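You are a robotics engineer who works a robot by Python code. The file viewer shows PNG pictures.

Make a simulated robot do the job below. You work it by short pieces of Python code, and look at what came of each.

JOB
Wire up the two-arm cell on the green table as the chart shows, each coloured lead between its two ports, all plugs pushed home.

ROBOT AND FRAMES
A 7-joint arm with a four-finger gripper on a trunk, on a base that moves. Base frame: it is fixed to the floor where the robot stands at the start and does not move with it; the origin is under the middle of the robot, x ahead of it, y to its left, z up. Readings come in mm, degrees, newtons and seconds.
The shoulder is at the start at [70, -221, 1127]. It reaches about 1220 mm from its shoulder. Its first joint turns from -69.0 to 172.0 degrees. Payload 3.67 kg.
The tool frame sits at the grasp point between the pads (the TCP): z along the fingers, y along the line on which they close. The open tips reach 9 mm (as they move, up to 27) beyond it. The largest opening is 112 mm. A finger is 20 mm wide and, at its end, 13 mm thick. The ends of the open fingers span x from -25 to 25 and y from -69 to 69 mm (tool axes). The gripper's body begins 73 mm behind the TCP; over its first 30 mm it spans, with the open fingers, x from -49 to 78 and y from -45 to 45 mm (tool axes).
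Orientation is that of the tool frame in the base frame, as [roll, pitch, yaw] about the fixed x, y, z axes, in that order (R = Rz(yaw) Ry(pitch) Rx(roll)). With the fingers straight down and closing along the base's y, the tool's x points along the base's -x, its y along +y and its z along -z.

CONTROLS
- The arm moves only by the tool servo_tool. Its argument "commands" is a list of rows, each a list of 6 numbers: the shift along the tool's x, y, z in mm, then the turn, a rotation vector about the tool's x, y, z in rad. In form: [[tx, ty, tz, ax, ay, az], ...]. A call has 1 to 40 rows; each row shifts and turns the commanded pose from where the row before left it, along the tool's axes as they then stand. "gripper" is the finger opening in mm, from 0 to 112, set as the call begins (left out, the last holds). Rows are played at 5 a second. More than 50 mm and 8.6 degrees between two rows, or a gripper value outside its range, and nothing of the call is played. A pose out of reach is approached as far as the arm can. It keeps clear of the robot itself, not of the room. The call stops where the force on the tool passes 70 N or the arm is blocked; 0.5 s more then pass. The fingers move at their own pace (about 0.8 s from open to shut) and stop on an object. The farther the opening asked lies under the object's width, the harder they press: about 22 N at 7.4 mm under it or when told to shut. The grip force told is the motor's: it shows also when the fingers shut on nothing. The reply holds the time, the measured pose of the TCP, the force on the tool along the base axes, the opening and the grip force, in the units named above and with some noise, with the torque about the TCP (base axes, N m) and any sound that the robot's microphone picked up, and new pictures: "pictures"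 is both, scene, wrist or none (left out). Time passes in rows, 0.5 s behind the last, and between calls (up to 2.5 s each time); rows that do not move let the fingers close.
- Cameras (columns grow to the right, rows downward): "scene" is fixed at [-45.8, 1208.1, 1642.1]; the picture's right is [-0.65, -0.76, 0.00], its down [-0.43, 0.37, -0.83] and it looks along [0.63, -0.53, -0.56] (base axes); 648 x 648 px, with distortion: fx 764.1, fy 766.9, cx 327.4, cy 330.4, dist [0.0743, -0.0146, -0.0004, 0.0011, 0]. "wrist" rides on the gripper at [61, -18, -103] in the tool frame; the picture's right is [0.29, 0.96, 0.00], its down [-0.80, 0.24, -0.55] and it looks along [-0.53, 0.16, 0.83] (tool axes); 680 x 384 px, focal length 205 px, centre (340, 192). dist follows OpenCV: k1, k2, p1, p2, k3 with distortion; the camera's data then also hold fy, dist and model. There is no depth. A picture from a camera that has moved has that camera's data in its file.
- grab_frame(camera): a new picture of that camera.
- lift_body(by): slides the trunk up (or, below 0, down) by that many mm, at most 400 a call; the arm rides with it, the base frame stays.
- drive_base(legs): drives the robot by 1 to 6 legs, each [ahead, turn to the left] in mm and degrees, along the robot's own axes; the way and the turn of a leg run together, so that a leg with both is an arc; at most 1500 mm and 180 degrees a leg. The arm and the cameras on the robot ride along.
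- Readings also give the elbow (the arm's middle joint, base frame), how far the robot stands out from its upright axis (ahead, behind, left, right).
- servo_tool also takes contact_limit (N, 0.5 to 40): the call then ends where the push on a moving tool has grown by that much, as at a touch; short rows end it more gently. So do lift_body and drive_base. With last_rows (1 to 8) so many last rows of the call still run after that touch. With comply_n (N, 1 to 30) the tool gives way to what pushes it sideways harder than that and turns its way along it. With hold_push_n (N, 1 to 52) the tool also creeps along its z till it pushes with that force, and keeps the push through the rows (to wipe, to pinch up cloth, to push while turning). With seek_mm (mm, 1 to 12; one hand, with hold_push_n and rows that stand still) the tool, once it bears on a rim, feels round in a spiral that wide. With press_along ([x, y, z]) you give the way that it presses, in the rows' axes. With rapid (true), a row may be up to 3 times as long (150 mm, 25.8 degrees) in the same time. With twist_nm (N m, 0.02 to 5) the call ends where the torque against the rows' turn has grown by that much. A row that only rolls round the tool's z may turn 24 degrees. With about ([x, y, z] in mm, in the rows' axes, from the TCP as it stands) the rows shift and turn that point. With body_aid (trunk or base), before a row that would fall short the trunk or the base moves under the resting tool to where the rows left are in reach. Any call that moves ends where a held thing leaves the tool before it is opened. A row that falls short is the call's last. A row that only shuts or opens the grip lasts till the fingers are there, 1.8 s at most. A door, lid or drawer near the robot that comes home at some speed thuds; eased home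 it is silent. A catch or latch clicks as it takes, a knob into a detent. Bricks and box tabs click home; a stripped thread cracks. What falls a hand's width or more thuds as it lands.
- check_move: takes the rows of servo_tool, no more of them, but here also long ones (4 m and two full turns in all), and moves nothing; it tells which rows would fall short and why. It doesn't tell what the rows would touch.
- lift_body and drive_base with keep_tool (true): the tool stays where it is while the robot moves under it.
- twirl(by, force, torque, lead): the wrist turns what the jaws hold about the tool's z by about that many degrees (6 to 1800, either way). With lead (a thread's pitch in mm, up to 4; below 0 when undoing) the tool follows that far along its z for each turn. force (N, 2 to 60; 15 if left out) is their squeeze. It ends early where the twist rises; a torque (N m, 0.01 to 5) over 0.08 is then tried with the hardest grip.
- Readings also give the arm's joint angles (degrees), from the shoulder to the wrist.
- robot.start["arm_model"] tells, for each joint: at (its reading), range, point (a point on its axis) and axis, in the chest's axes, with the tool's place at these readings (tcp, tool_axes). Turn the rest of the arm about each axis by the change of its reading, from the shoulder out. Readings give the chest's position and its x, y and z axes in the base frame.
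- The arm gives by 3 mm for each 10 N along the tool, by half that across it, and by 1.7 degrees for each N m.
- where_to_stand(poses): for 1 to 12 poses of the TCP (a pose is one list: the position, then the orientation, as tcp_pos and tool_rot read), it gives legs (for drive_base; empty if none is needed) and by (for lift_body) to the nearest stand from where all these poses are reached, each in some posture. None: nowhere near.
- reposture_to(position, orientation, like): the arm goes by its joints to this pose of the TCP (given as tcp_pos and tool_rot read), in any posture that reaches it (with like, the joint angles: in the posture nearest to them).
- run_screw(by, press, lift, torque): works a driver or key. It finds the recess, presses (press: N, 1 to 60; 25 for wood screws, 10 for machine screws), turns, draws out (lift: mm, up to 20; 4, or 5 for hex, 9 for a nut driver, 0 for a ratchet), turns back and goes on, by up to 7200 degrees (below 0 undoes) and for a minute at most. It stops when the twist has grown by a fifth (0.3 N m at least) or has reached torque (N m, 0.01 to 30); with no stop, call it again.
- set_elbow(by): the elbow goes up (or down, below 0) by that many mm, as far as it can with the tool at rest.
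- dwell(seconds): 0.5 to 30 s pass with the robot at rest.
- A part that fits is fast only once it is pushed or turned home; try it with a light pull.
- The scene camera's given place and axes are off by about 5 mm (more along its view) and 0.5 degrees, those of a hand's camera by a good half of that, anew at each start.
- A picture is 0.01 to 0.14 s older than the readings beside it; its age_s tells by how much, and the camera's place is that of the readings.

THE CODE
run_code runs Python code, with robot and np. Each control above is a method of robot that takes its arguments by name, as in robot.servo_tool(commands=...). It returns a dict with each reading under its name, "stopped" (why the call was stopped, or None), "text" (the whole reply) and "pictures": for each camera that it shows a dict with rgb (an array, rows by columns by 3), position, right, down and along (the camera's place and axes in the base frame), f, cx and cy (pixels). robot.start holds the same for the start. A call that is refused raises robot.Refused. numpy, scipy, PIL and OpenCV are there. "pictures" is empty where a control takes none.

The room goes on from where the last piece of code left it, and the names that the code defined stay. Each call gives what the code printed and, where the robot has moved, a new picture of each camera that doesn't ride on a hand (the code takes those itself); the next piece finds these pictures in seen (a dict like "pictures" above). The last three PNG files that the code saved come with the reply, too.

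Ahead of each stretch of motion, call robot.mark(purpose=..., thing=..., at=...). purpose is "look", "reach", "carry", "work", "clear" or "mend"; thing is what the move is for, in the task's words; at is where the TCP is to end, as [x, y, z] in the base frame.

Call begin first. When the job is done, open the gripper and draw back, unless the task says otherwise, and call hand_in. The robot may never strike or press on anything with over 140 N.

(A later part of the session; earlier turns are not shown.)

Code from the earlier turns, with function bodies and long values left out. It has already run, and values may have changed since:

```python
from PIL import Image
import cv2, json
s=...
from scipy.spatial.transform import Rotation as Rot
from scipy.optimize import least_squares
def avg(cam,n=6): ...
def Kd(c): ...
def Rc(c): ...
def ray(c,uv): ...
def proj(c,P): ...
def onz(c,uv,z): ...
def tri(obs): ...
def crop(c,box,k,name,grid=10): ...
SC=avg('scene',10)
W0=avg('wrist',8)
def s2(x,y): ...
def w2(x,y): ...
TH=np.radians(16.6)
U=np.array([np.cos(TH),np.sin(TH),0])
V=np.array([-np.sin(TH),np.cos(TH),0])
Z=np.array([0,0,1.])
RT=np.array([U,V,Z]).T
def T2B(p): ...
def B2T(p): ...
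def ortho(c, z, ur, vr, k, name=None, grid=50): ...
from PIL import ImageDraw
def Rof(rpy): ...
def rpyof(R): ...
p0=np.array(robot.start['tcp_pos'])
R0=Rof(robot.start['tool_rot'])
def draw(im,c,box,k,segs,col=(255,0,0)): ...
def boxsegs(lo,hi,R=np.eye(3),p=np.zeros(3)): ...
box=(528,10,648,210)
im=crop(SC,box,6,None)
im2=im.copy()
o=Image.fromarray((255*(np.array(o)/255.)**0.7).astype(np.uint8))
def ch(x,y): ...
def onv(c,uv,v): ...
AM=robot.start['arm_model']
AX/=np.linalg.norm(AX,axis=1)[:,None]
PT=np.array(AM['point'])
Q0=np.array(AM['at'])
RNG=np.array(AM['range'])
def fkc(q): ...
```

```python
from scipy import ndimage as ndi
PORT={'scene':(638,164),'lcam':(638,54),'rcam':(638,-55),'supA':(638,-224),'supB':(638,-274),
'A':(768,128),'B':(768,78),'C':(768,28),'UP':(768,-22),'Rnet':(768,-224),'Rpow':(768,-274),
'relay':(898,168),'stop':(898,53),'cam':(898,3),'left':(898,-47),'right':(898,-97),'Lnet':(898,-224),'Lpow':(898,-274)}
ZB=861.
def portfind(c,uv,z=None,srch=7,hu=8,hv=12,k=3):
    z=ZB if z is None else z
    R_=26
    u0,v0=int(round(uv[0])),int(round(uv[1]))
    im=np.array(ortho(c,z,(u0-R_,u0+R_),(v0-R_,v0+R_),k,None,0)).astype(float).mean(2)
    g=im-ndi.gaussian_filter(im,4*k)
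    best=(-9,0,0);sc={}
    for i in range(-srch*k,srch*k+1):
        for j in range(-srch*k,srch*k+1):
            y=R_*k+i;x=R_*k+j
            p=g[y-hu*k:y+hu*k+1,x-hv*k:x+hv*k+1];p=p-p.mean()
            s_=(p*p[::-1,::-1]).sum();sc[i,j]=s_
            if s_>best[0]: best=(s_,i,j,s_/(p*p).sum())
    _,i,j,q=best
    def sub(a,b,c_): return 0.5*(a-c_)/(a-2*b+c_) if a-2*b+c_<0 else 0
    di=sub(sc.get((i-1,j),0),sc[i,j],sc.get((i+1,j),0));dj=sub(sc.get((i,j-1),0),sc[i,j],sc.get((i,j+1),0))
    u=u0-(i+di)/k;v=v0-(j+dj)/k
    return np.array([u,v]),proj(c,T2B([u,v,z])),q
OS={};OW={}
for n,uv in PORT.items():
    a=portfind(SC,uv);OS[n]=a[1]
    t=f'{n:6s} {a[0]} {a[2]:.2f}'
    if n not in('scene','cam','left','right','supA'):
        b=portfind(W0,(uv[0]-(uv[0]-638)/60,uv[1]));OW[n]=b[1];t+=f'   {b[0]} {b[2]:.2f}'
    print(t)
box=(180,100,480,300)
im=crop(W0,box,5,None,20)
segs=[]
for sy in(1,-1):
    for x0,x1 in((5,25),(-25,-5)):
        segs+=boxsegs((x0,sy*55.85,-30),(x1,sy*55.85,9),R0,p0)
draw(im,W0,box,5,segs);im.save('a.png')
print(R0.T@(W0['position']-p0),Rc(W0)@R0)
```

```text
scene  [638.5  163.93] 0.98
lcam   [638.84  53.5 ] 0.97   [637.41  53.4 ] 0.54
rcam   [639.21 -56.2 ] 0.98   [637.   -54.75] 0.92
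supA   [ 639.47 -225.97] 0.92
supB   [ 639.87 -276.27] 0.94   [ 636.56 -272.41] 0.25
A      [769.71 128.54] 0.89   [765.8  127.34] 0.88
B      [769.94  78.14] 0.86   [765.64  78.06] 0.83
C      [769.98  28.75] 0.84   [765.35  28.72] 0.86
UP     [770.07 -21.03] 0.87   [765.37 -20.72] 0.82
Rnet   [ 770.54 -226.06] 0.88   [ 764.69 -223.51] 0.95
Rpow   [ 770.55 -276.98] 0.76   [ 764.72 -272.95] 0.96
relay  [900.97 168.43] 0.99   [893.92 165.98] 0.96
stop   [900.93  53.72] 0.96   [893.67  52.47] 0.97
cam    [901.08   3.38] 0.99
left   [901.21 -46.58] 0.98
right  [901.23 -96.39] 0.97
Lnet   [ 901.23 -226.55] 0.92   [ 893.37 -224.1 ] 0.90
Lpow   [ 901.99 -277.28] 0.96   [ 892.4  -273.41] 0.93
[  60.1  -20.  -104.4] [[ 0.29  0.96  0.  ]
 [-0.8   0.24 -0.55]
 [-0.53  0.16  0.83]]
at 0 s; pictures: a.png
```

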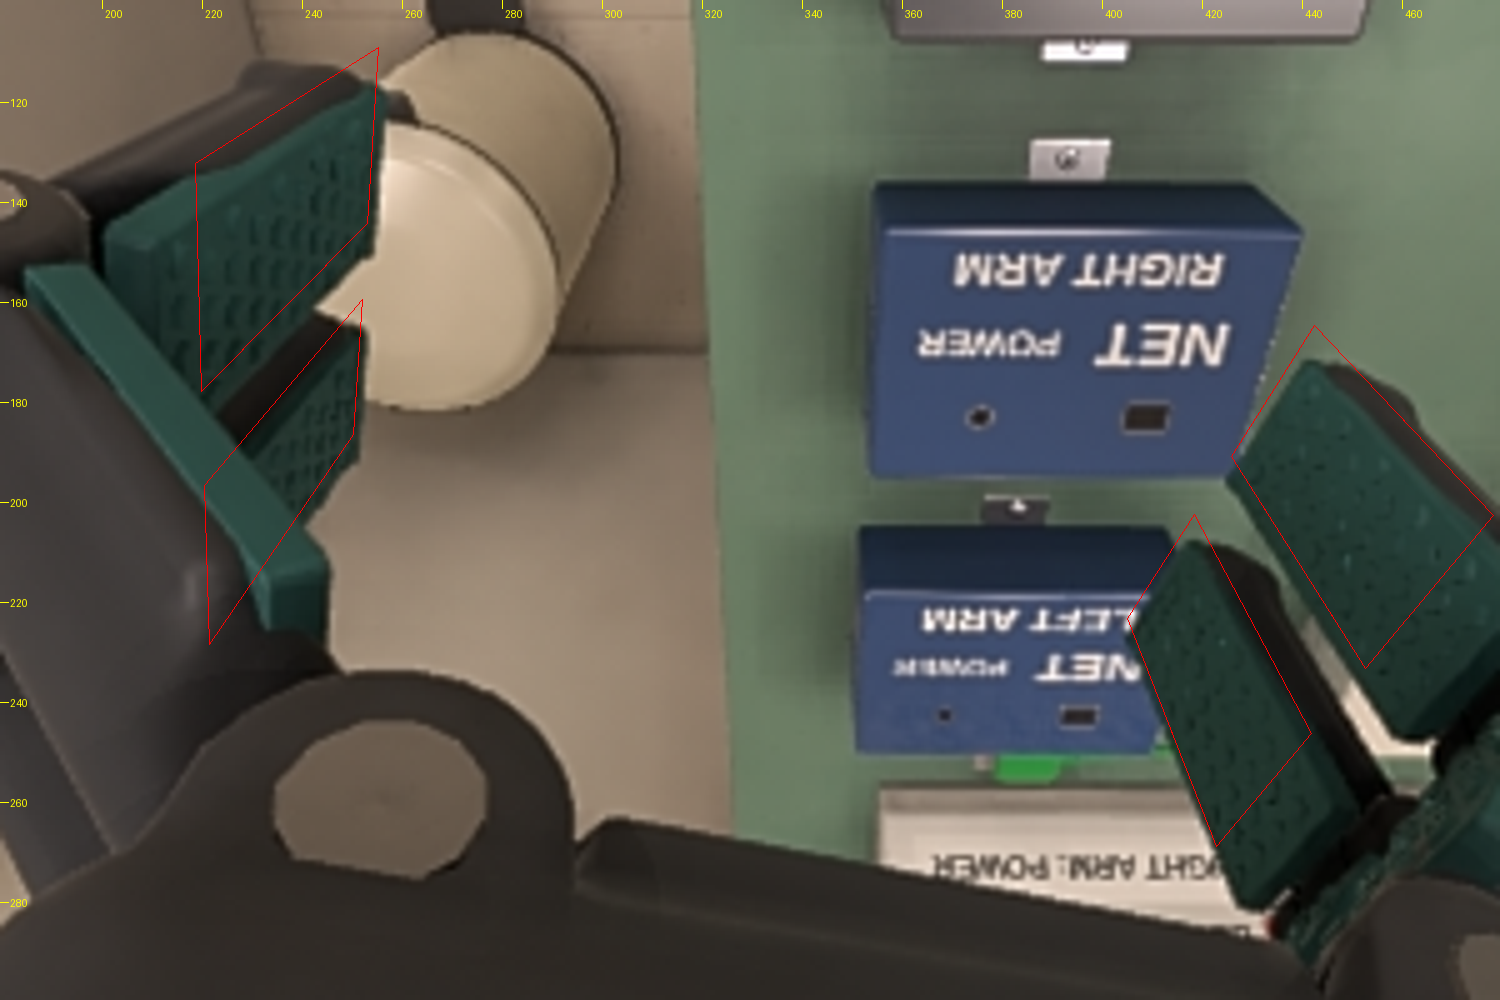

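```python
def c5(x,y): return np.array([180+x/5-.5,100+y/5-.5])
FO=[((15,1,1),c5(1308,359)),((15,-1,1),c5(1224,480)),((-15,1,1),c5(1185,539)),((-15,-1,1),c5(1124,636)),
    ((15,1,-1),c5(385,91)),((15,-1,-1),c5(374,257)),((-15,1,-1),c5(366,329)),((-15,-1,-1),c5(358,461))]
def corr(c,d):
    # d: shift and turn in the camera's own axes
    c=dict(c);R=Rc(c);c['position']=c['position']+R.T@d[:3]
    R2=Rot.from_rotvec(np.radians(d[3:6])).as_matrix()@R
    c['right'],c['down'],c['along']=R2
    return c
names=list(PORT);row={n:[638,768,898].index(PORT[n][0]) for n in names}
OW.pop('supB',None)
def unpack(x):
    th=np.radians(x[12]);R=Rot.from_rotvec([0,0,th]).as_matrix()
    P={n:R@np.array([x[14+row[n]],x[17+i],x[13]]) for i,n in enumerate(names)}
    return P
def res(x):
    cs=corr(SC,x[:6]);cw=corr(W0,x[6:12]);P=unpack(x);r=[]
    for n in OS: r+=list((proj(cs,P[n])-OS[n])/0.15)
    for n in OW: r+=list((proj(cw,P[n])-OW[n])/0.2)
    for (xc,sx,sy),uv in FO:
        r+=list((proj(cw,p0+R0@np.array([xc+sx*x[35],sy*x[37],x[36]]))-uv)/0.5)
    r+=list(x[:3]/np.array([4,4,7]))+list(x[3:6]/0.4)+list(x[6:9]/2.5)+list(x[9:12]/0.25)
    r+=[(x[35]-9.7)/.4,(x[36]-9)/.7,(x[37]-55.9)/.4]
    v=dict(zip(names,x[17:35]))
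    for a,b in[('A','B'),('B','C'),('C','UP'),('stop','cam'),('cam','left'),('left','right'),('supA','supB'),('Rnet','Rpow'),('Lnet','Lpow')]: r.append((v[a]-v[b]-50)/.3)
    r+=[(v['supA']-v['Rnet'])/.1,(v['Lnet']-v['Rnet'])/.1,(x[14]+x[16]-2*x[15])/.2]
    return np.array(r)
x0=np.r_[np.zeros(12),16.6,861,638,768,898,[PORT[n][1] for n in names],9.7,9,55.9]
sol=least_squares(res,x0,loss='soft_l1');x=sol.x
sd=np.sqrt(np.diag(np.linalg.inv(sol.jac.T@sol.jac)))
print(x[:12],'\n',sd[:12]);print(x[12:17],sd[12:17]);print(dict(zip(names,x[17:35].round(1))));print(x[35:]);print(np.sqrt(np.mean(sol.fun**2)));print(sol.fun[36:80])
DS=x[:6].copy();DW=x[6:12].copy()
cw=corr(W0,DW);print(R0.T@(cw['position']-p0))
```

```text
[-5.59  7.8   4.89 -0.03 -0.4   0.09  0.05 -3.67 -2.49  0.11 -0.04  0.09] 
 [3.76 2.57 4.68 0.08 0.13 0.09 0.31 0.5  1.01 0.11 0.11 0.1 ]
[ 16.55 857.84 632.99 763.   893.06] [0.13 1.43 0.89 1.04 1.3 ]
{'scene': np.float64(168.9), 'lcam': np.float64(58.4), 'rcam': np.float64(-51.0), 'supA': np.float64(-221.3), 'supB': np.float64(-271.4), 'A': np.float64(134.0), 'B': np.float64(84.0), 'C': np.float64(34.1), 'UP': np.float64(-15.8), 'Rnet': np.float64(-221.3), 'Rpow': np.float64(-271.4), 'relay': np.float64(173.9), 'stop': np.float64(59.0), 'cam': np.float64(9.0), 'left': np.float64(-40.9), 'right': np.float64(-90.9), 'Lnet': np.float64(-221.4), 'Lpow': np.float64(-271.4)}
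[ 9.82  8.91 56.05]
0.5246822227227071
[ 0.25 -0.73 -0.11 -0.08 -0.11 -0.04 -0.36  0.03 -0.38  0.47  0.21  0.04 -0.19  0.4  -0.08 -0.08 -0.2   0.2   0.34  0.07  0.54 -0.88  0.19  0.68 -1.39 -0.4
  0.18  0.69  0.77  0.28 -0.34  0.9   0.05 -0.55 -0.34 -0.71  0.66  0.98  0.17 -0.79 -1.4   1.95  0.7  -0.07]
[  64.36  -21.23 -104.43]
at 0 s; pictures: none, as the robot has not moved
```

```python
TH=np.radians(x[12]);U=np.array([np.cos(TH),np.sin(TH),0]);V=np.array([-np.sin(TH),np.cos(TH),0]);RT=np.array([U,V,Z]).T
ZB=x[13];PORT={n:np.array([x[14+row[n]],x[17+i]]) for i,n in enumerate(names)}
SCc=corr(SC,DS);W0c=corr(W0,DW)
for i in range(4):
    c=robot.grab_frame(camera='wrist')['pictures']['wrist'];print(c['position'],c['along']*100)
import itertools
def box_edges(c,R,p,lo,hi):
    # visible edges of a box in frame (R,p)
    cp=R.T@(c['position']-p);E=[]
    vis={(ax,s_):((cp[ax]>hi[ax]) if s_ else (cp[ax]<lo[ax])) for ax in range(3) for s_ in(0,1)}
    for ax in range(3):
        o=[i for i in range(3) if i!=ax]
        for s1,s2_ in itertools.product((0,1),(0,1)):
            n=vis[o[0],s1]+vis[o[1],s2_]
            if n: E.append((ax,o,s1,s2_,n))
    return E
def edge_pts(e,R,p,lo,hi,ts):
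    ax,o,s1,s2_,n=e
    Q=np.zeros((len(ts),3));Q[:,ax]=lo[ax]+np.array(ts)*(hi[ax]-lo[ax])
    Q[:,o[0]]=(hi if s1 else lo)[o[0]];Q[:,o[1]]=(hi if s2_ else lo)[o[1]]
    return Q@R.T+p
def samp(img,pts):
    return np.stack([ndi.map_coordinates(img[...,k],[pts[...,1],pts[...,0]],order=3,mode='nearest') for k in range(3)],-1)
def fitbox(cams,model,x0,prior,rng=(2.5,1.5,1.0),ts=(.15,.3,.5,.7,.85),keep=None,inner=True):
    x=np.array(x0,float);x0=x.copy();prior=np.array(prior,float)
    imgs=[c['rgb'].astype(float) for c in cams]
    for rg in rng:
        R,p,lo,hi=model(x);obs=[]
        for c,img in zip(cams,imgs):
            for e in box_edges(c,R,p,lo,hi):
                if e[4]==2 and not inner: continue
                Q=edge_pts(e,R,p,lo,hi,ts);uv=proj(c,Q);t=uv[-1]-uv[0]
                if np.linalg.norm(t)<1.5: continue
                t/=np.linalg.norm(t);nn=np.array([-t[1],t[0]])
                ds=np.arange(-rg-.5,rg+.51,.1)
                pts=uv[:,None,:]+ds[None,:,None]*nn
                x1,y1=np.maximum(np.floor(pts.reshape(-1,2).min(0)).astype(int)-5,0);x2,y2=np.ceil(pts.reshape(-1,2).max(0)).astype(int)+6
                sub=img[y1:y2,x1:x2]
                if sub.shape[0]<3 or sub.shape[1]<3: continue
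                pr=samp(sub,pts-[x1,y1])
                g=np.linalg.norm(pr[:,10:]-pr[:,:-10],axis=2);d2=ds[5:-5]
                for k in range(len(ts)):
                    if keep and not keep(c,Q[k],uv[k]): continue
                    j=np.argmax(g[k]*np.exp(-(d2/(1.6*rg))**2))
                    while 0<j<len(d2)-1 and max(g[k,j-1],g[k,j+1])>g[k,j]: j+=1 if g[k,j+1]>g[k,j-1] else -1
                    if 0<j<len(d2)-1 and g[k,j]>5: obs.append((c,e,ts[k],nn,uv[k]+d2[j]*nn,min(1,g[k,j]/25)))
        def rf(x):
            R,p,lo,hi=model(x);r=np.zeros(len(obs))
            for c in cams:
                ii=[i for i,o in enumerate(obs) if o[0] is c]
                if not ii: continue
                Q=np.array([edge_pts(obs[i][1],R,p,lo,hi,[obs[i][2]])[0] for i in ii]);uv=np.atleast_2d(proj(c,Q))
                for i,w in zip(ii,uv): r[i]=(w-obs[i][4])@obs[i][3]*obs[i][5]/0.3
            return np.r_[r,(x-x0)/prior]
        s_=least_squares(rf,x,loss='cauchy');x=s_.x
    return x,len(obs),np.median(np.abs(s_.fun[:len(obs)]))*.3
def Rz(d): return Rot.from_rotvec([0,0,np.radians(d)]).as_matrix()
# table height from the yellow and scene-cam boxes
def bm(x): return RT,np.zeros(3),np.array([x[0],x[2],x[4]]),np.array([x[1],x[3],x[5]])
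BOX={}
for n,x0_ in dict(relay=(833,915,132,216,818,858),scene=(573,655,127,211,818,858),hub=(703,785,-48,166,818,858),sup=(573,655,-303,-189,818,858),Rarm=(703,785,-303,-189,818,858),Larm=(833,915,-303,-189,818,858),ctl=(833,915,-123,91,818,858)).items():
    xx,k,e=fitbox([SCc],bm,x0_,(3,3,3,3,3,.01),ts=np.linspace(.1,.9,9));BOX[n]=xx;print(n,xx,k,round(e,2))
```

```text
[ 674.6 -139.2 1122.3] [ 53.13  15.92 -83.21]
[ 674.6 -139.2 1122.3] [ 53.13  15.92 -83.21]
[ 674.6 -139.2 1122.3] [ 53.13  15.92 -83.21]
[ 674.6 -139.2 1122.3] [ 53.13  15.92 -83.21]
relay [832.41 914.43 134.44 217.46 819.83 858.  ] 77 0.15
scene [572.96 655.51 129.06 212.7  820.06 858.  ] 75 0.09
hub [702.77 784.5  -45.27 168.95 820.92 858.  ] 75 0.1
sup [ 572.81  655.22 -298.63 -184.65  820.63  858.  ] 79 0.1
Rarm [ 702.8   784.7  -299.36 -184.75  820.46  858.  ] 77 0.1
Larm [ 832.56  914.2  -299.08 -185.7   819.92  858.  ] 74 0.1
ctl [ 832.36  914.92 -121.15   93.85  822.39  858.  ] 78 0.11
at 0 s; pictures: none, as the robot has not moved
```

```python
ZT=820.3
# plug frame: x = toward the tip, y = width, z = up when lying; origin = middle of the body's front face
def pm_free(x):
    u,v,yaw,L,W,H=x
    R=RT@Rz(yaw);return R,T2B([u,v,ZT+H/2]),np.array([-L,-W/2,-H/2]),np.array([0,W/2,H/2])
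def a6(x,y): return (80+x/6-.5,300+y/6-.5)
def b7(x,y): return (350+x/7-.5,390+y/7-.5)
init={'purple_n':(b7(1055,152),180,22),'pink_n':(b7(880,310),180,16),'black_n':(b7(742,412),180,16),'white_n':(b7(700,527),180,22),'blue_n':(b7(582,604),180,22),'red_n':(b7(598,790),180,16),'yellow_n':(b7(335,822),180,22),'orange_n':(b7(205,950),180,22),
'purple_f':(a6(1058,118),0,22),'pink_f':(a6(885,212),0,16),'black_f':(a6(757,276),0,16),'white_f':(a6(703,337),0,22),'blue_f':(a6(587,391),0,22),'red_f':(a6(548,501),0,16),'yellow_f':(a6(345,524),0,22),'orange_f':(a6(172,634),0,22),
'green_l':(a6(1305,305),90,22),'green_r':(s2(460,188),-90,22)}
PL={};ims=[]
def plugview(c,models,k=12,hw=20,extra=[]):
    R,p,lo,hi=models
    ce=proj(c,p+R@((lo+hi)/2+[4,0,0]));box=tuple(int(t) for t in(ce[0]-hw,ce[1]-hw*.75,ce[0]-hw+2*hw,ce[1]-hw*.75+int(1.5*hw)))
    im=crop(c,box,k,None,0)
    draw(im,c,box,k,[tuple(edge_pts(e,R,p,lo,hi,[0,1])) for e in box_edges(c,R,p,lo,hi)]+extra,(0,255,255))
    return im
def sheet(ims,n,name):
    w=max(i.width for i in ims);h=max(i.height for i in ims);o=Image.new('RGB',(w*n,h*((len(ims)+n-1)//n)))
    for i,im in enumerate(ims): o.paste(im,(i%n*w,i//n*h))
    o.save(name)
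for n,(uv,yaw,W) in init.items():
    P=B2T(onz(SCc,uv,ZT+13));a=Rz(yaw)[:,0]
    x0_=(P[0]+14*a[0],P[1]+14*a[1],yaw,28,W,13)
    xx,k,e=fitbox([SCc],pm_free,x0_,(4,4,5,3,3,3),rng=(2,1.5,1,1));PL[n]=xx;print(f'{n:9s}',xx,k,round(e,2))
    R,p,lo,hi=pm_free(xx)
    ims.append(plugview(SCc,(R,p,lo,hi),9,20,[(p+R@[t,-3,0],p+R@[t,3,0]) for t in(5,10,15)]))
sheet(ims[:8],4,'a.png');sheet(ims[8:],4,'b.png')
```

```text
purple_n  [566.68 228.35 180.39  27.6   17.98  10.95] 38 0.08
pink_n    [580.24 299.82 181.56  25.38  12.99  11.44] 39 0.1
black_n   [590.36 345.51 180.83  27.12  12.03  10.72] 43 0.11
white_n   [583.09 383.74 180.62  26.57  17.4   11.03] 43 0.15
blue_n    [592.95 417.13 180.73  27.69  17.68  10.92] 38 0.1
red_n     [569.29 460.92 182.28  25.7   12.3   10.67] 43 0.14
yellow_n  [608.78 497.39 183.38  25.96  17.4   11.27] 41 0.17
orange_n  [614.66 540.09 184.2   25.1   17.24  11.05] 39 0.16
purple_f  [1082.17  233.95   -2.14   25.8    16.8    15.32] 34 0.15
pink_f    [1096.9   301.52    0.18   26.79   12.22   12.39] 35 0.15
black_f   [1108.55  351.14    0.49   26.17   18.71   11.77] 32 0.17
white_f   [1102.04  378.83   -4.18   26.27   16.87   10.65] 44 0.12
blue_f    [1112.25  418.46   -0.3    25.96   16.97   11.26] 42 0.1
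red_f     [1087.    462.93    0.28   25.83   11.81   11.08] 42 0.09
yellow_f  [1127.34  500.82   -2.31   26.34   17.35   10.9 ] 43 0.1
orange_f  [1131.1   561.38   -1.24   25.97   16.75   11.71] 44 0.17
green_l   [949.11 283.28  91.91  27.01  15.47  12.68] 38 0.12
green_r   [ 953.46 -236.85  -89.86   28.15   17.21   11.8 ] 41 0.1
at 0 s; pictures: a.png, b.png
```

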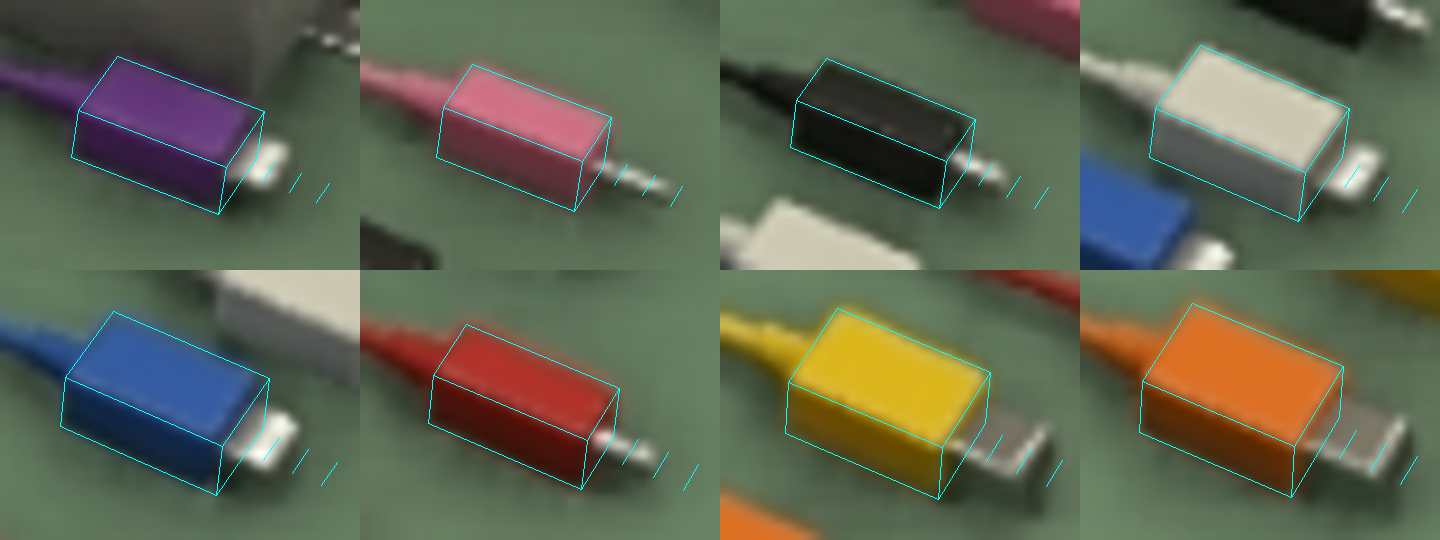

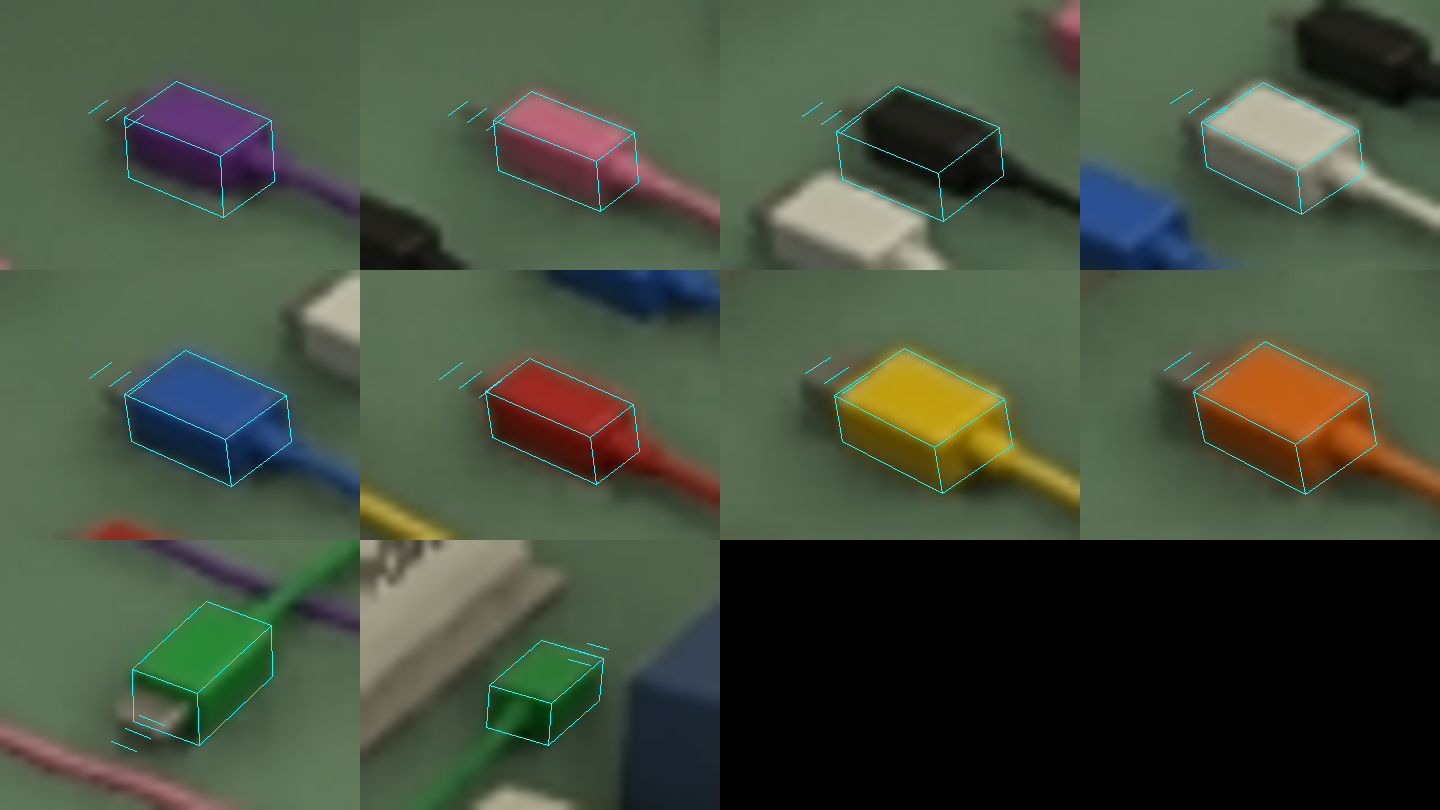

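```python
for n,uv in [('base front left',ch(468,1132)),('base back left',ch(95,997)),('base front right',ch(968,712))]:
    print(n,B2T(onz(SCc,uv,ZT+1)))
print([onv(SCc,ch(105,375),140),onv(SCc,ch(452,1100),140),onv(SCc,ch(690,68),-280),onv(SCc,ch(950,698),-280)])
print('table corners',B2T(onz(SCc,(421,601),ZT)),B2T(onz(SCc,(629,274),ZT)),B2T(onz(SCc,(63,413),ZT)))
LP,HP=26.,11.;ZTIP=26.7
def grasp_rel(alpha,s0,hc=1.0):
    # tool pose in the plug frame for a low-angle grasp
    a=np.radians(alpha);z=np.array([np.sin(a),0,-np.cos(a)]);xx=np.array([np.cos(a),0,np.sin(a)])
    R=np.array([xx,np.cross(z,xx),z]).T
    return R,np.array([s0,0,hc-HP/2])-R@np.array([-25,0,ZTIP])
def grasp_top(s1=-4,hc=1.0):
    R=np.array([[-1,0,0],[0,1,0],[0,0,-1.]]).T
    return R,np.array([s1,0,hc-HP/2])-R@np.array([-25,0,ZTIP])
def lying(u,v,yaw,z=None): return RT@Rz(yaw),T2B([u,v,(ZT if z is None else z)+HP/2])
def seated(port,nyaw,h=0):
    n=RT@Rz(nyaw)[:,0];a=-Z
    return np.array([a,np.cross(n,a),n]).T,T2B([*PORT[port],ZB+h])
def mul(A,B): return A[0]@B[0],A[1]+A[0]@B[1]
def inv(A): return A[0].T,-A[0].T@A[1]
# analytic IK by swivel
def rx(a,ax): return Rot.from_rotvec(np.array(ax,float)*a).as_matrix()
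SH=np.array([69.8,-221.2,0.1]);E0=np.array([-36.5,0,-520.]);Wf=np.array([36.6,0,-480.])
def Ry_(a): c,s=np.cos(a),np.sin(a);return np.array([[c,0,s],[0,1,0],[-s,0,c]])
def Rx_(a): c,s=np.cos(a),np.sin(a);return np.array([[1,0,0],[0,c,-s],[0,s,c]])
def Rz_(a): c,s=np.cos(a),np.sin(a);return np.array([[c,-s,0],[s,c,0],[0,0,1]])
_q4=np.radians(np.arange(0,160,.1));_d=np.array([np.linalg.norm(E0+Ry_(q)@Wf) for q in _q4])
_q4b=np.radians(np.arange(-20,160,.1));_db=np.array([np.linalg.norm(E0+Ry_(q)@Wf) for q in _q4b]);print('max reach',_db.max(),np.degrees(_q4b[_db.argmax()]))
_i=_db.argmax();RTOOL0=np.diag([-1.,1,-1])
def ik(Rt,pt,psi):
    # pose in chest frame; psi = swivel, 0 elbow up, + elbow to the right
    w=pt-Rt[:,2]*221.5-SH;d=np.linalg.norm(w)
    if d>_db[_i] or d<_db[-1]: return []
    q4=np.interp(-d,-_db[_i:],_q4b[_i:]);w0=E0+Ry_(q4)@Wf
    e1=w/d;up=Z-e1*e1[2];up/=np.linalg.norm(up);rt=np.cross(e1,up);e2=np.cos(psi)*up+np.sin(psi)*rt
    f1=w0/np.linalg.norm(w0);f2=E0-f1*(E0@f1);f2/=np.linalg.norm(f2)
    R3=np.array([e1,e2,np.cross(e1,e2)]).T@np.array([f1,f2,np.cross(f1,f2)])
    a=Rot.from_matrix(R3).as_euler('YXZ');q123=-np.degrees(a)
    Rw=(R3@Ry_(q4)).T@Rt@RTOOL0.T
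    b=Rot.from_matrix(Rw).as_euler('ZYZ');out=[]
    wr=lambda t:(t+180)%360-180
    for s3 in (q123,wr(np.array([q123[0]+180,180-q123[1],q123[2]+180]))):
        for bb in(b,np.array([b[0]+np.pi,-b[1],b[2]+np.pi])):
            out.append(np.r_[s3,np.degrees(q4),wr(-np.degrees(bb))])
    return out
def margin(q): return np.minimum(q-RNG[:,0],RNG[:,1]-q)
def chest(u,v,hd,z): return RT@Rz(hd),T2B([u,v,z])
C0=(np.eye(3),np.array([0.1,.5,1126.5]))
for ps in(0,-10): print(ik(*mul(inv(C0),(R0,p0)),np.radians(ps))[:2])
```

```text
base front left [979.74 137.87 821.3 ]
base back left [1161.57  137.81  821.3 ]
base front right [ 979.32 -284.51  821.3 ]
[array([1136.61,  140.  , 1093.49]), array([985.75, 140.  , 834.99]), array([1137.09, -280.  , 1091.23]), array([ 986.89, -280.  ,  828.27])]
table corners [529.54 606.18 820.3 ] [ 532.74 -347.43  820.3 ] [1175.26  605.36  820.3 ]
max reach 1002.6727654204735 8.400000000000404
[array([148.57,  -4.55,   7.4 , 102.77,   0.  , -45.5 ,   8.68]), array([ 148.57,   -4.55,    7.4 ,  102.77, -180.  ,   45.5 , -171.32])]
[array([149.12, -12.05,   0.88, 102.77,  13.66, -46.47,  -2.5 ]), array([ 149.12,  -12.05,    0.88,  102.77, -166.34,   46.47,  177.5 ])]
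at 0 s; pictures: none, as the robot has not moved
```

```python
KP={}
KP['gl pick']=mul(lying(949,283,86),grasp_rel(55,-20))
KP['B +u']=mul(seated('B',0),grasp_rel(55,-20))
KP['gr top']=mul(lying(953,-237,-90),grasp_top())
KP['rcam hor']=mul(seated('rcam',180),grasp_top())
KP['pur far']=mul(lying(1082,230,0),grasp_rel(63,-16))
KP['UP +u']=mul(seated('UP',0),grasp_rel(63,-16))
KP['pur near']=mul(lying(690,270,180),grasp_rel(70,-19))
KP['cam -u']=mul(seated('cam',180),grasp_rel(70,-19))
KP['pink near']=mul(lying(580,300,180),grasp_rel(70,-19))
KP['pink far']=mul(lying(1097,301,0),grasp_rel(70,-19))
KP['relay +u']=mul(seated('relay',0),grasp_rel(70,-19))
KP['or near']=mul(lying(615,540,180),grasp_rel(70,-19))
KP['or far']=mul(lying(1131,561,0),grasp_rel(70,-19))
KP['side']=mul(lying(730,340,115),grasp_rel(65,-19))
KP['Lpow -u']=mul(seated('Lpow',180),grasp_rel(70,-19))
KP['Lnet -u']=mul(seated('Lnet',180),grasp_rel(70,-19))
KP['Lnet +u']=mul(seated('Lnet',0),grasp_rel(70,-19))
KP['scene -u']=mul(seated('scene',180),grasp_rel(70,-19))
KP['lcam +u']=mul(seated('lcam',0),grasp_rel(70,-19))
KP['supB hor']=mul(seated('supB',180),grasp_top())
def best(P,C,psis=range(-20,61,10)):
    Q=mul(inv(C),P);b=(-99,None,None)
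    for ps in psis:
        for q in ik(*Q,np.radians(ps)):
            m=margin(q);m[3]-=15
            if m.min()>b[0]: b=(m.min(),ps,q)
    return b
out=[]
for u in(80,130,180):
  for v in(150,250,350):
    for hd in(0,30,60):
      for z in(1127,1300):
        ms=[best(P,chest(u,v,hd,z),range(0,61,20))[0] for P in KP.values()]
        out.append((sum(m<8 for m in ms),-np.mean(np.minimum(ms,25)),u,v,hd,z,[k for k,m in zip(KP,ms) if m<8]))
out.sort()
for o in out[:14]: print(o)
```

```text
(np.int64(2), np.float64(-20.011953063171752), 80, 350, 0, 1300, ['rcam hor', 'scene -u'])
(np.int64(2), np.float64(-19.38402083006936), 130, 350, 0, 1300, ['rcam hor', 'scene -u'])
(np.int64(3), np.float64(-19.617315871610074), 80, 350, 30, 1300, ['rcam hor', 'scene -u', 'lcam +u'])
(np.int64(3), np.float64(-18.630099961088003), 80, 250, 30, 1300, ['rcam hor', 'scene -u', 'lcam +u'])
(np.int64(3), np.float64(-18.523186749592313), 180, 350, 0, 1300, ['rcam hor', 'scene -u', 'lcam +u'])
(np.int64(3), np.float64(-17.734055365369365), 130, 350, 30, 1300, ['rcam hor', 'scene -u', 'lcam +u'])
(np.int64(3), np.float64(-17.601384264837336), 80, 350, 0, 1127, ['rcam hor', 'scene -u', 'supB hor'])
(np.int64(3), np.float64(-16.257082910625492), 80, 250, 0, 1127, ['rcam hor', 'scene -u', 'supB hor'])
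(np.int64(4), np.float64(-18.303778878549842), 80, 350, 60, 1300, ['rcam hor', 'scene -u', 'lcam +u', 'supB hor'])
(np.int64(4), np.float64(-18.201268355712166), 80, 250, 0, 1300, ['rcam hor', 'or near', 'or far', 'scene -u'])
(np.int64(4), np.float64(-17.65946423775689), 80, 150, 30, 1300, ['rcam hor', 'scene -u', 'lcam +u', 'supB hor'])
(np.int64(4), np.float64(-17.580777618632005), 130, 250, 0, 1300, ['rcam hor', 'or far', 'scene -u', 'supB hor'])
(np.int64(4), np.float64(-17.020361873388303), 130, 350, 0, 1127, ['rcam hor', 'scene -u', 'lcam +u', 'supB hor'])
(np.int64(4), np.float64(-16.112584453197258), 130, 250, 30, 1300, ['rcam hor', 'cam -u', 'scene -u', 'lcam +u'])
at 0 s; pictures: none, as the robot has not moved
```

```python
def show(P,C,psis=(-40,-20,0,20,40,60,80)):
    Q=mul(inv(C),P);t=[]
    for ps in psis:
        s_=ik(*Q,np.radians(ps))
        if not s_: return 'out of reach'
        ok=[q for q in s_ if margin(q).min()>3]
        if ok: t.append(f'\n    {ps:4d}: '+' | '.join(str(q.round().astype(int)) for q in ok))
    return ''.join(t)
C=chest(40,330,5,1250)
for k,P in KP.items(): print(k,show(P,C))
```

```text
gl pick 
     -40: [ 99 -14 -36  73 102 -85  38] | [  99  -14  -36   73  -78   85 -142]
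     -20: [105  -4 -19  73  86 -73  37] | [ 105   -4  -19   73  -94   73 -143]
       0: [107   8  -2  73  69 -61  40] | [ 107    8   -2   73 -111   61 -140]
      20: [105  19  15  73  49 -50  47] | [ 105   19   15   73 -131   50 -133]
      40: [100  29  33  73  24 -43  61] | [ 100   29   33   73 -156   43 -119]
      60: [ 91  37  55  73  -5 -41  79]
      80: [ 77  42  80  73 -33 -45  96] | [ 77  42  80  73 147  45 -84]
B +u 
     -40: [107 -16 -36  80  36 -78 152] | [ 107  -16  -36   80 -144   78  -28]
     -20: [113  -5 -19  80  18 -72 165]
      20: [ 114   19   13   80  -21  -73 -168] | [114  19  13  80 159  73  12]
      40: [ 109   30   31   80  -39  -79 -156] | [109  30  31  80 141  79  24]
      60: [  99   40   52   80  -55  -89 -147] | [ 99  40  52  80 125  89  33]
      80: [  84   45   78   80  -69 -101 -140] | [ 84  45  78  80 111 101  40]
gr top 
     -40: [101   8 -41  60  49 -56  45] | [ 101    8  -41   60 -131   56 -135]
     -20: [106  16 -25  60  26 -50  55] | [ 106   16  -25   60 -154   50 -125]
       0: [109  25  -8  60   0 -47  69]
      20: [109  35   9  60 -26 -50  82] | [109  35   9  60 154  50 -98]
      40: [105  44  30  60 -49 -56  92] | [105  44  30  60 131  56 -88]
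      60: [ 95  51  54  60 -70 -65  98] | [ 95  51  54  60 110  65 -82]
      80: [ 81  54  83  60 -87 -75 100] | [ 81  54  83  60  93  75 -80]
rcam hor 
      20: [ 107   54   -1  132  132 -102  -32] | [107  54  -1 132 -48 102 148]
      40: [103  72  12 132 124 -87 -43] | [103  72  12 132 -56  87 137]
      60: [ 30  85  94 132 119 -71 -54] | [ 30  85  94 132 -61  71 126]
      80: [144 109 -11 132 117 -55 -64] | [144 109 -11 132 -63  55 116]
pur far 
     -20: [ 107  -16  -14   84    9   36 -164]
      20: [106   9  17  84  14  42 153]
      40: [101  21  34  84  14  46 134]
      60: [ 91  30  53  84  12  49 116]
      80: [77 35 76 84  9 51 98]
UP +u 
     -40: [109 -10 -38  84  37 -69 145] | [ 109  -10  -38   84 -143   69  -35]
     -20: [115   1 -22  84  17 -62 158]
      20: [118  26   8  84 154  65   9]
      40: [ 114   38   26   84  -45  -73 -159] | [114  38  26  84 135  73  21]
      60: [ 103   48   49   84  -62  -84 -151] | [103  48  49  84 118  84  29]
      80: [  85   54   79   84  -76  -97 -146] | [ 85  54  79  84 104  97  34]
pur near 
     -20: [  99  -16  -16   66   24 -107   -5]
       0: [ 100   -6    1   66   10 -104    6]
      20: [  98    4   18   66   -3 -103   18]
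      40: [  94   14   36   66  -17 -105   29]
      60: [  86   21   55   66  -31 -110   40] | [  86   21   55   66  149  110 -140]
cam -u 
     -40: [116 -16 -36 102  97 -36 -82] | [116 -16 -36 102 -83  36  98]
     -20: [123  -3 -21 102  85 -20 -82] | [123  -3 -21 102 -95  20  98]
       0: [127  11  -8 102  38  -5 -47] | [ 127   11   -8  102 -142    5  133]
      20: [127  26   5 102 -78 -14  58] | [ 127   26    5  102  102   14 -122]
      40: [123  41  20 102 -93 -30  62] | [ 123   41   20  102   87   30 -118]
      60: [ 112   54   42  102 -102  -46   58] | [ 112   54   42  102   78   46 -122]
      80: [  88   62   76  102 -111  -62   52] | [  88   62   76  102   69   62 -128]
pink near 
       0: [107  -9   3  85  14 -91   5]
      20: [104   3  18  85   0 -89  19]
      40: [ 99  15  34  85 -15 -91  33]
      60: [ 89  24  53  85 -28 -96  46] | [  89   24   53   85  152   96 -134]
      80: [  76   30   74   85  -41 -104   58] | [  76   30   74   85  139  104 -122]
pink far 
      20: [103   3  18  80  15  50 155]
      40: [ 97  14  35  80  11  53 138]
      60: [ 88  23  53  80   5  55 122]
      80: [ 76  28  75  80   0  56 105]
relay +u 
     -40: [105 -18 -36  65  42 -75 161] | [ 105  -18  -36   65 -138   75  -19]
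     -20: [ 110   -9  -18   65 -157   69   -9]
      20: [ 110   11   17   65  -20  -68 -165] | [110  11  17  65 160  68  15]
      40: [ 105   21   35   65  -40  -74 -155] | [105  21  35  65 140  74  25]
      60: [  97   28   56   65  -58  -82 -147] | [ 97  28  56  65 122  82  33]
      80: [  86   32   78   65  -75  -92 -143] | [ 86  32  78  65 105  92  37]
or near 
      20: [  97  -16   21   60   14 -100   28]
      40: [ 92  -7  37  60  -2 -98  39]
      60: [  85    0   54   60  -17 -100   49]
      80: [  76    4   72   60  -32 -104   59] | [  76    4   72   60  148  104 -121]
or far 
      20: [  93  -17   20   50 -137  -43  -46] | [ 93 -17  20  50  43  43 134]
      40: [  89  -10   37   50 -148  -48  -55] | [ 89 -10  37  50  32  48 125]
      60: [  83   -4   55   50 -160  -52  -66] | [ 83  -4  55  50  20  52 114]
      80: [ 76  -1  72  50   9  54 104]
side 
     -20: [107 -10 -16  90  74 -88  13] | [ 107  -10  -16   90 -106   88 -167]
       0: [109   4  -1  90  59 -74  19] | [ 109    4   -1   90 -121   74 -161]
      20: [108  17  14  90  42 -63  29] | [ 108   17   14   90 -138   63 -151]
      40: [102  30  31  90  21 -55  43] | [ 102   30   31   90 -159   55 -137]
      60: [ 92  40  52  90  -3 -53  61]
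      80: [ 75  46  78  90 -27 -57  78] | [  75   46   78   90  153   57 -102]
Lpow -u 
     -40: [111   8 -45  86  85 -44 -87] | [111   8 -45  86 -95  44  93]
     -20: [119  18 -32  86  67 -30 -82] | [ 119   18  -32   86 -113   30   98]
       0: [125  30 -20  86  32 -19 -59] | [ 125   30  -20   86 -148   19  121]
      20: [129  43  -7  86 -25 -18 -14] | [129  43  -7  86 155  18 166]
      40: [129  56   9  86 -63 -28  12] | [ 129   56    9   86  117   28 -168]
      60: [119  68  33  86 -83 -42  19] | [ 119   68   33   86   97   42 -161]
      80: [ 83  76  82  86 -97 -56  19] | [  83   76   82   86   83   56 -161]
Lnet -u 
     -40: [112   4 -44  91  88 -42 -88] | [112   4 -44  91 -92  42  92]
     -20: [120  14 -31  91  71 -28 -83] | [ 120   14  -31   91 -109   28   97]
       0: [126  27 -18  91  34 -16 -59] | [ 126   27  -18   91 -146   16  121]
      20: [130  40  -5  91 -33 -16  -3]
      40: [129  54  10  91 -70 -28  22] | [ 129   54   10   91  110   28 -158]
      60: [119  67  33  91 -88 -42  27] | [ 119   67   33   91   92   42 -153]
      80: [  84   74   81   91 -100  -57   25] | [  84   74   81   91   80   57 -155]
Lnet +u 
     -40: [ 99  11 -42  48  33 -78 145] | [  99   11  -42   48 -147   78  -35]
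     -20: [103  18 -24  48  13 -75 153]
       0: [106  25  -7  48  -7 -75 162]
      20: [105  33  12  48 152  77 -10]
      40: [101  40  32  48 133  82  -3]
      60: [ 94  46  56  48 115  89   2]
      80: [83 49 82 48 97 98  4]
scene -u 
     -20: [ 133  -20   -7  138  152  -28 -135] | [133 -20  -7 138 -28  28  45]
       0: [134  -2   2 138   6  24   1]
      20: [ 132   16   11  138 -144  -31  142] | [132  16  11 138  36  31 -38]
      40: [ 126   33   22  138 -131  -44  119] | [126  33  22 138  49  44 -61]
      60: [ 114   49   39  138 -127  -59  104] | [114  49  39 138  53  59 -76]
      80: [  89   60   68  138 -128  -75   91] | [ 89  60  68 138  52  75 -89]
lcam +u 
     -20: [126  -7 -19 111  28 -42 151] | [ 126   -7  -19  111 -152   42  -29]
      20: [ 129   24    6  111  -33  -43 -158] | [129  24   6 111 147  43  22]
      40: [ 125   39   20  111  -54  -55 -141] | [125  39  20 111 126  55  39]
      60: [ 114   53   41  111  -69  -70 -132] | [114  53  41 111 111  70  48]
      80: [  89   62   74  111  -80  -86 -128] | [ 89  62  74 111 100  86  52]
supB hor 
     -20: [ 110   42  -30  116  136 -109    4]
       0: [122  57 -28 116 124 -95  -8]
      20: [141  71 -33 116 114 -80 -16] | [141  71 -33 116 -66  80 164]
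      40: [ 21  99 100 116 107 -63 -23] | [ 21  99 100 116 -73  63 157]
      60: [ 96 106  37 116 100 -46 -28] | [ 96 106  37 116 -80  46 152]
      80: [119 120  28 116  93 -29 -31] | [119 120  28 116 -87  29 149]
at 0 s; pictures: none, as the robot has not moved
```

```python
from scipy.spatial.transform import Slerp
from scipy.interpolate import PchipInterpolator
ST={'r':robot.start}
def cur():
    r=ST['r'];return Rof(r['tool_rot']),np.array(r['tcp_pos'],float)
def curC():
    r=ST['r'];return np.array(r['chest axes']).T,np.array(r['chest position'])
def ang(A,B): return np.degrees(Rot.from_matrix(A.T@B).magnitude())
def path(way,step=42,dang=7.5,ease=3,smooth=True):
    # way: list of poses, the first is the start; returns the poses of the rows
    d=[max(np.linalg.norm(b[1]-a[1])/step,ang(a[0],b[0])/dang,1e-3) for a,b in zip(way,way[1:])]
    t=np.r_[0,np.cumsum(d)];ps=np.array([w[1] for w in way])
    P=PchipInterpolator(t,ps) if smooth and len(way)>2 else (lambda s:np.array([np.interp(s,t,ps[:,k]) for k in range(3)]).T)
    S=Slerp(t,Rot.from_matrix([w[0] for w in way]))
    ss=np.linspace(0,t[-1],800);pp=P(ss);rr=S(ss)
    c=np.r_[0,np.cumsum(np.maximum(np.linalg.norm(np.diff(pp,axis=0),axis=1)/step,np.degrees((rr[:-1].inv()*rr[1:]).magnitude())/dang)+1e-9)]
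    n=1
    while True:
        i=np.arange(n);w=np.minimum(1,np.minimum(i+1,n-i)/(ease+0.)) if ease else np.ones(n)
        if w.sum()>=c[-1]: break
        n+=1
    s_=np.clip(np.interp(np.cumsum(w)/w.sum()*c[-1],c,ss),0,t[-1])
    return list(zip(S(s_).as_matrix(),P(s_)))
def torows(P0,poses):
    rows=[]
    for P in poses:
        D=mul(inv(P0),P);rows.append([float(t) for t in np.r_[D[1],Rot.from_matrix(D[0]).as_rotvec()]]);P0=P
    return rows
def up(P,dz=0,du=0,dv=0): return P[0],P[1]+T2B([du,dv,dz])
def back(P,d): return P[0],P[1]-P[0][:,2]*d
def mid(A,B,f):
    return Slerp([0,1],Rot.from_matrix([A[0],B[0]]))(f).as_matrix(),A[1]+(B[1]-A[1])*f
def check(way,C=None,**k):
    if C is not None: way=[mul(curC(),mul(inv(C),P)) for P in way]
    k.setdefault('step',120);k.setdefault('dang',22)
    ps=path([cur()]+way,ease=0,**k)
    r=robot.check_move(commands=torows(cur(),ps));return len(ps),r
C=chest(40,350,5,1250)
n,r=check([up(KP['gl pick'],80),KP['gl pick'],up(KP['gl pick'],120),up(KP['B +u'],80),KP['B +u']],C);print(n,r)
n,r=check([up(KP['gr top'],80),KP['gr top'],up(KP['gr top'],150),up(KP['rcam hor'],100),KP['rcam hor']],C);print(n,r['text'])
n,r=check([up(KP['gl pick'],80),up(KP['pur far'],80),KP['pur far'],up(KP['pur far'],150),up(KP['UP +u'],100),KP['UP +u']],C);print(n,r['text'])
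n,r=check([up(KP['gl pick'],80),up(KP['pur far'],80),KP['pur far'],up(KP['pur far'],150),up(KP['cam -u'],100),KP['cam -u']],C);print(n,r['text'])
n,r=check([up(KP['pink near'],80),KP['pink near'],up(KP['pink near'],150),up(KP['Lpow -u'],100),KP['Lpow -u']],C);print(n,r['text'])
```

```text
13 {'stopped': None, 'text': 'every row is in reach', 'every row is in reach': '', 'pictures': {}}
14 every row is in reach
16 every row is in reach
20 would fall short: row 18, 19, 20 (row 18: joint 3, 7 at its end (1 is at the shoulder); short by 30.0 mm and 20.0 degrees; another posture of the arm reaches the last pose; with body_aid the robot looks for a place from which the rows are in reach)
12 every row is in reach
at 0 s; pictures: scene
```

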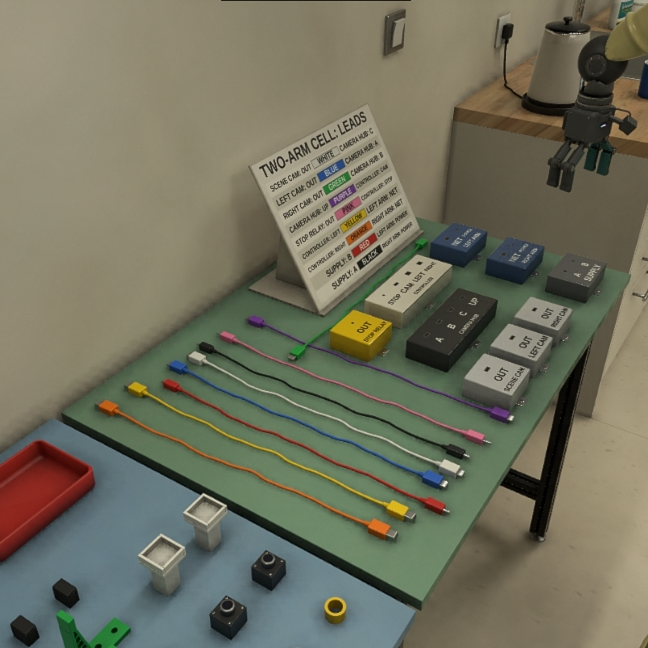

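```python
LOG=[]
def note(r,brief=True):
    ST['r']=r;P=cur()
    ex=[l for l in r['text'].split('\n') if not l.startswith(('clock','tcp_pos','tool_rot','force:','moment','opening','gripper_force','joint angles','elbow','trunk travel','robot x','stands out','chest'))]
    print('t',r['clock'],'tcpT',B2T(P[1]),'F',B2T(r['force']),'M',B2T(r['moment']),'open',r['opening'],'gf',r['gripper_force'],'q',np.round(r['joint angles']).astype(int),'stop',r['stopped'],ex)
    return r
def endpose(legs):
    x_=y_=h=0
    for d,t in legs:
        t=np.radians(t);ch_=d*np.sinc(t/2/np.pi);x_+=ch_*np.cos(h+t/2);y_+=ch_*np.sin(h+t/2);h+=t
    return np.array([x_,y_,np.degrees(h)])
tg=T2B([50,350,0]);hd=np.degrees(TH)+5
f=lambda z:[[40,z[0]],[z[1],0],[40,hd-z[0]]]
z_=least_squares(lambda z:endpose(f(z))[:2]-tg[:2],[100,300]).x;legs=[[float(a),float(b)] for a,b in f(z_)];print(legs)
robot.mark(purpose='reach',thing='green lead',at=[float(t) for t in tg+Rz(hd)@p0+[0,0,120]])
note(robot.lift_body(by=120))
note(robot.drive_base(legs=legs))
print(ST['r']['text'])
def wpic(n=3):
    c=corr(avg('wrist',n),DW);c['tool']=cur();return c
W1=wpic();LOG.append(W1)
crop(W1,(0,0,680,384),2,'w.png',0)
```

```text
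[[40.0, 106.94081103954352], [302.40045487786637, 0.0], [40.0, -85.38605637187136]]
t 2.0 tcpT [ 669.78 -325.64 1138.3 ] F [-0.67  0.2   0.6 ] M [ 0.01  0.01 -0.01] open 111.7 gf 0.0 q [148   0  12 103  -9 -46  16] stop None []
t 12.3 tcpT [ 790.86  298.22 1139.  ] F [-0.45 -0.81 -0.5 ] M [-0.03  0.01 -0.01] open 111.7 gf 0.2 q [148   0  12 103  -9 -46  16] stop None []
clock: 12.3
tcp_pos: [673.1, 511.2, 1139.0]
tool_rot: [180.0, 0.0, -157.9]
force: [-0.2, -0.9, -0.5]
moment: [-0.03, 0.0, -0.01]
opening: 111.7
gripper_force: 0.2
joint angles: [147.8, 0.3, 11.7, 102.7, -8.9, -46.0, 16.0]
elbow: [379.3, 287.6, 1666.7]
trunk travel left (down, up): [-695.0, 145.0]
robot x, y, heading: [-49.3, 345.5, 22.1]
stands out: [800.0, 280.0, 300.0, 300.0]
chest position: [-52.3, 346.2, 1246.5]
chest axes: [[0.9271, 0.3748, -0.0001], [-0.3748, 0.9271, 0.0], [0.0001, 0.0, 1.0]]
at 12 s; pictures: scene, w.png
```

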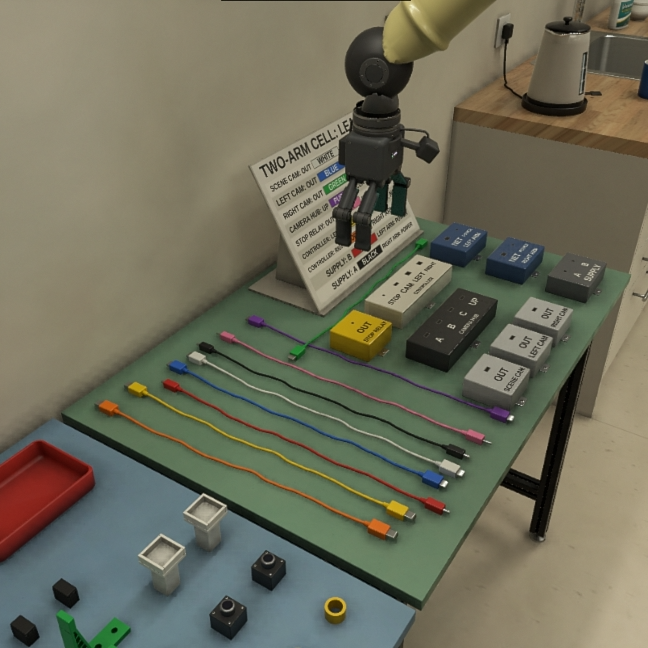

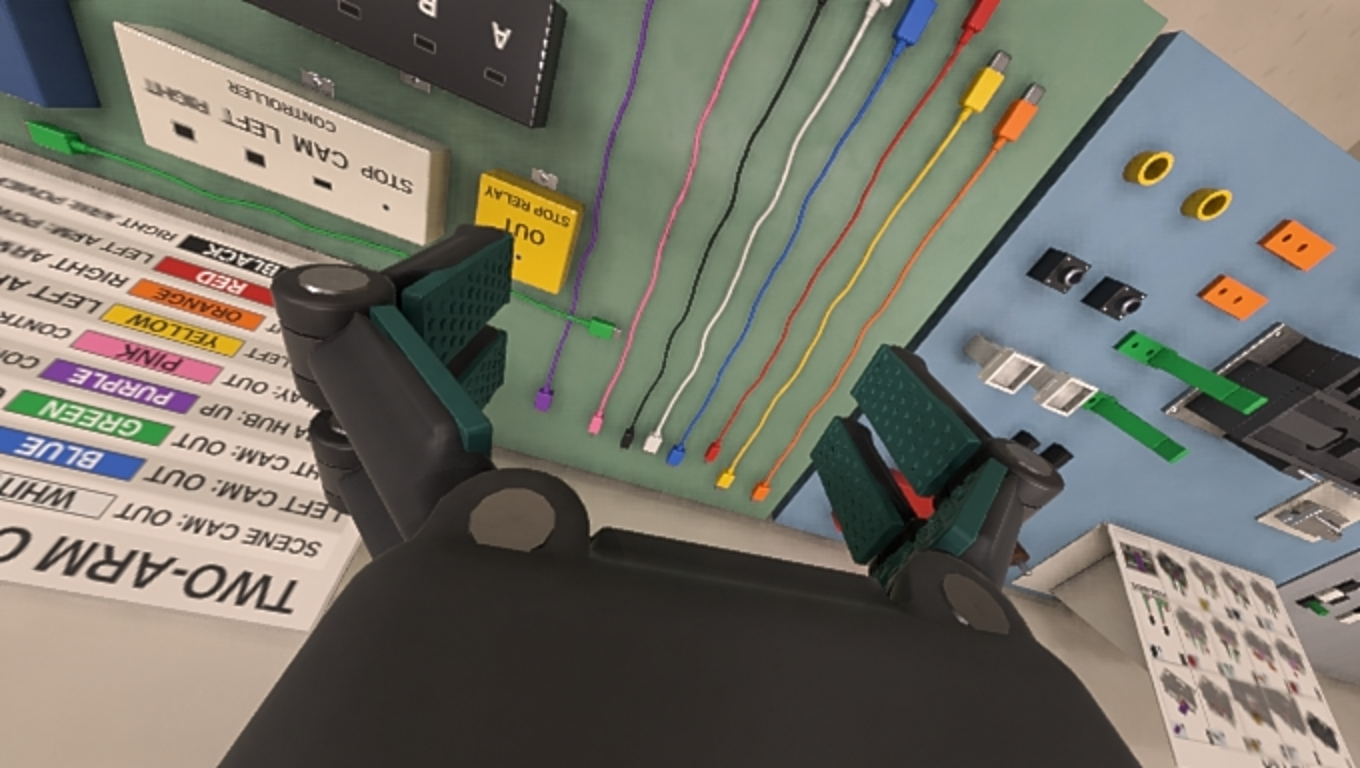

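```python
def spic(n=6): return corr(avg('scene',n),DS)
S1=spic(8)
for n in('A','B','relay','stop','cam','left','right'):
    a=portfind(W1,PORT[n]);print(n,a[0]-PORT[n],round(a[2],2))
R1,p1=cur()
print(R1.T@(W1['position']-p1))
box=(320,20,450,260);k=5
im=crop(S1,box,k,None);im=Image.fromarray((255*(np.array(im)/255.)**0.65).astype(np.uint8));im2=im.copy()
draw(im2,S1,box,k,boxsegs((-49,-45,-103),(35,45,-73),R1,p1)+boxsegs((-25,-69,8.9),(25,69,9),R1,p1))
draw(im2,S1,box,k,boxsegs((-32,-45,-145),(32,45,-85),R1,p1),(0,255,255))
sheet([im,im2],2,'a.png')
crop(W1,(250,120,330,200),12,'b.png')
```

```text
A [-2.23 -0.17] 0.91
B [-2.25 -0.04] 0.93
relay [-4.79 -3.5 ] 0.45
stop [-2.29 -0.38] 0.99
cam [-2.28 -0.31] 0.98
left [-2.26 -0.32] 0.97
right [-2.27 -0.2 ] 0.99
[  65.16  -20.96 -104.03]
at 12 s; pictures: a.png, b.png
```

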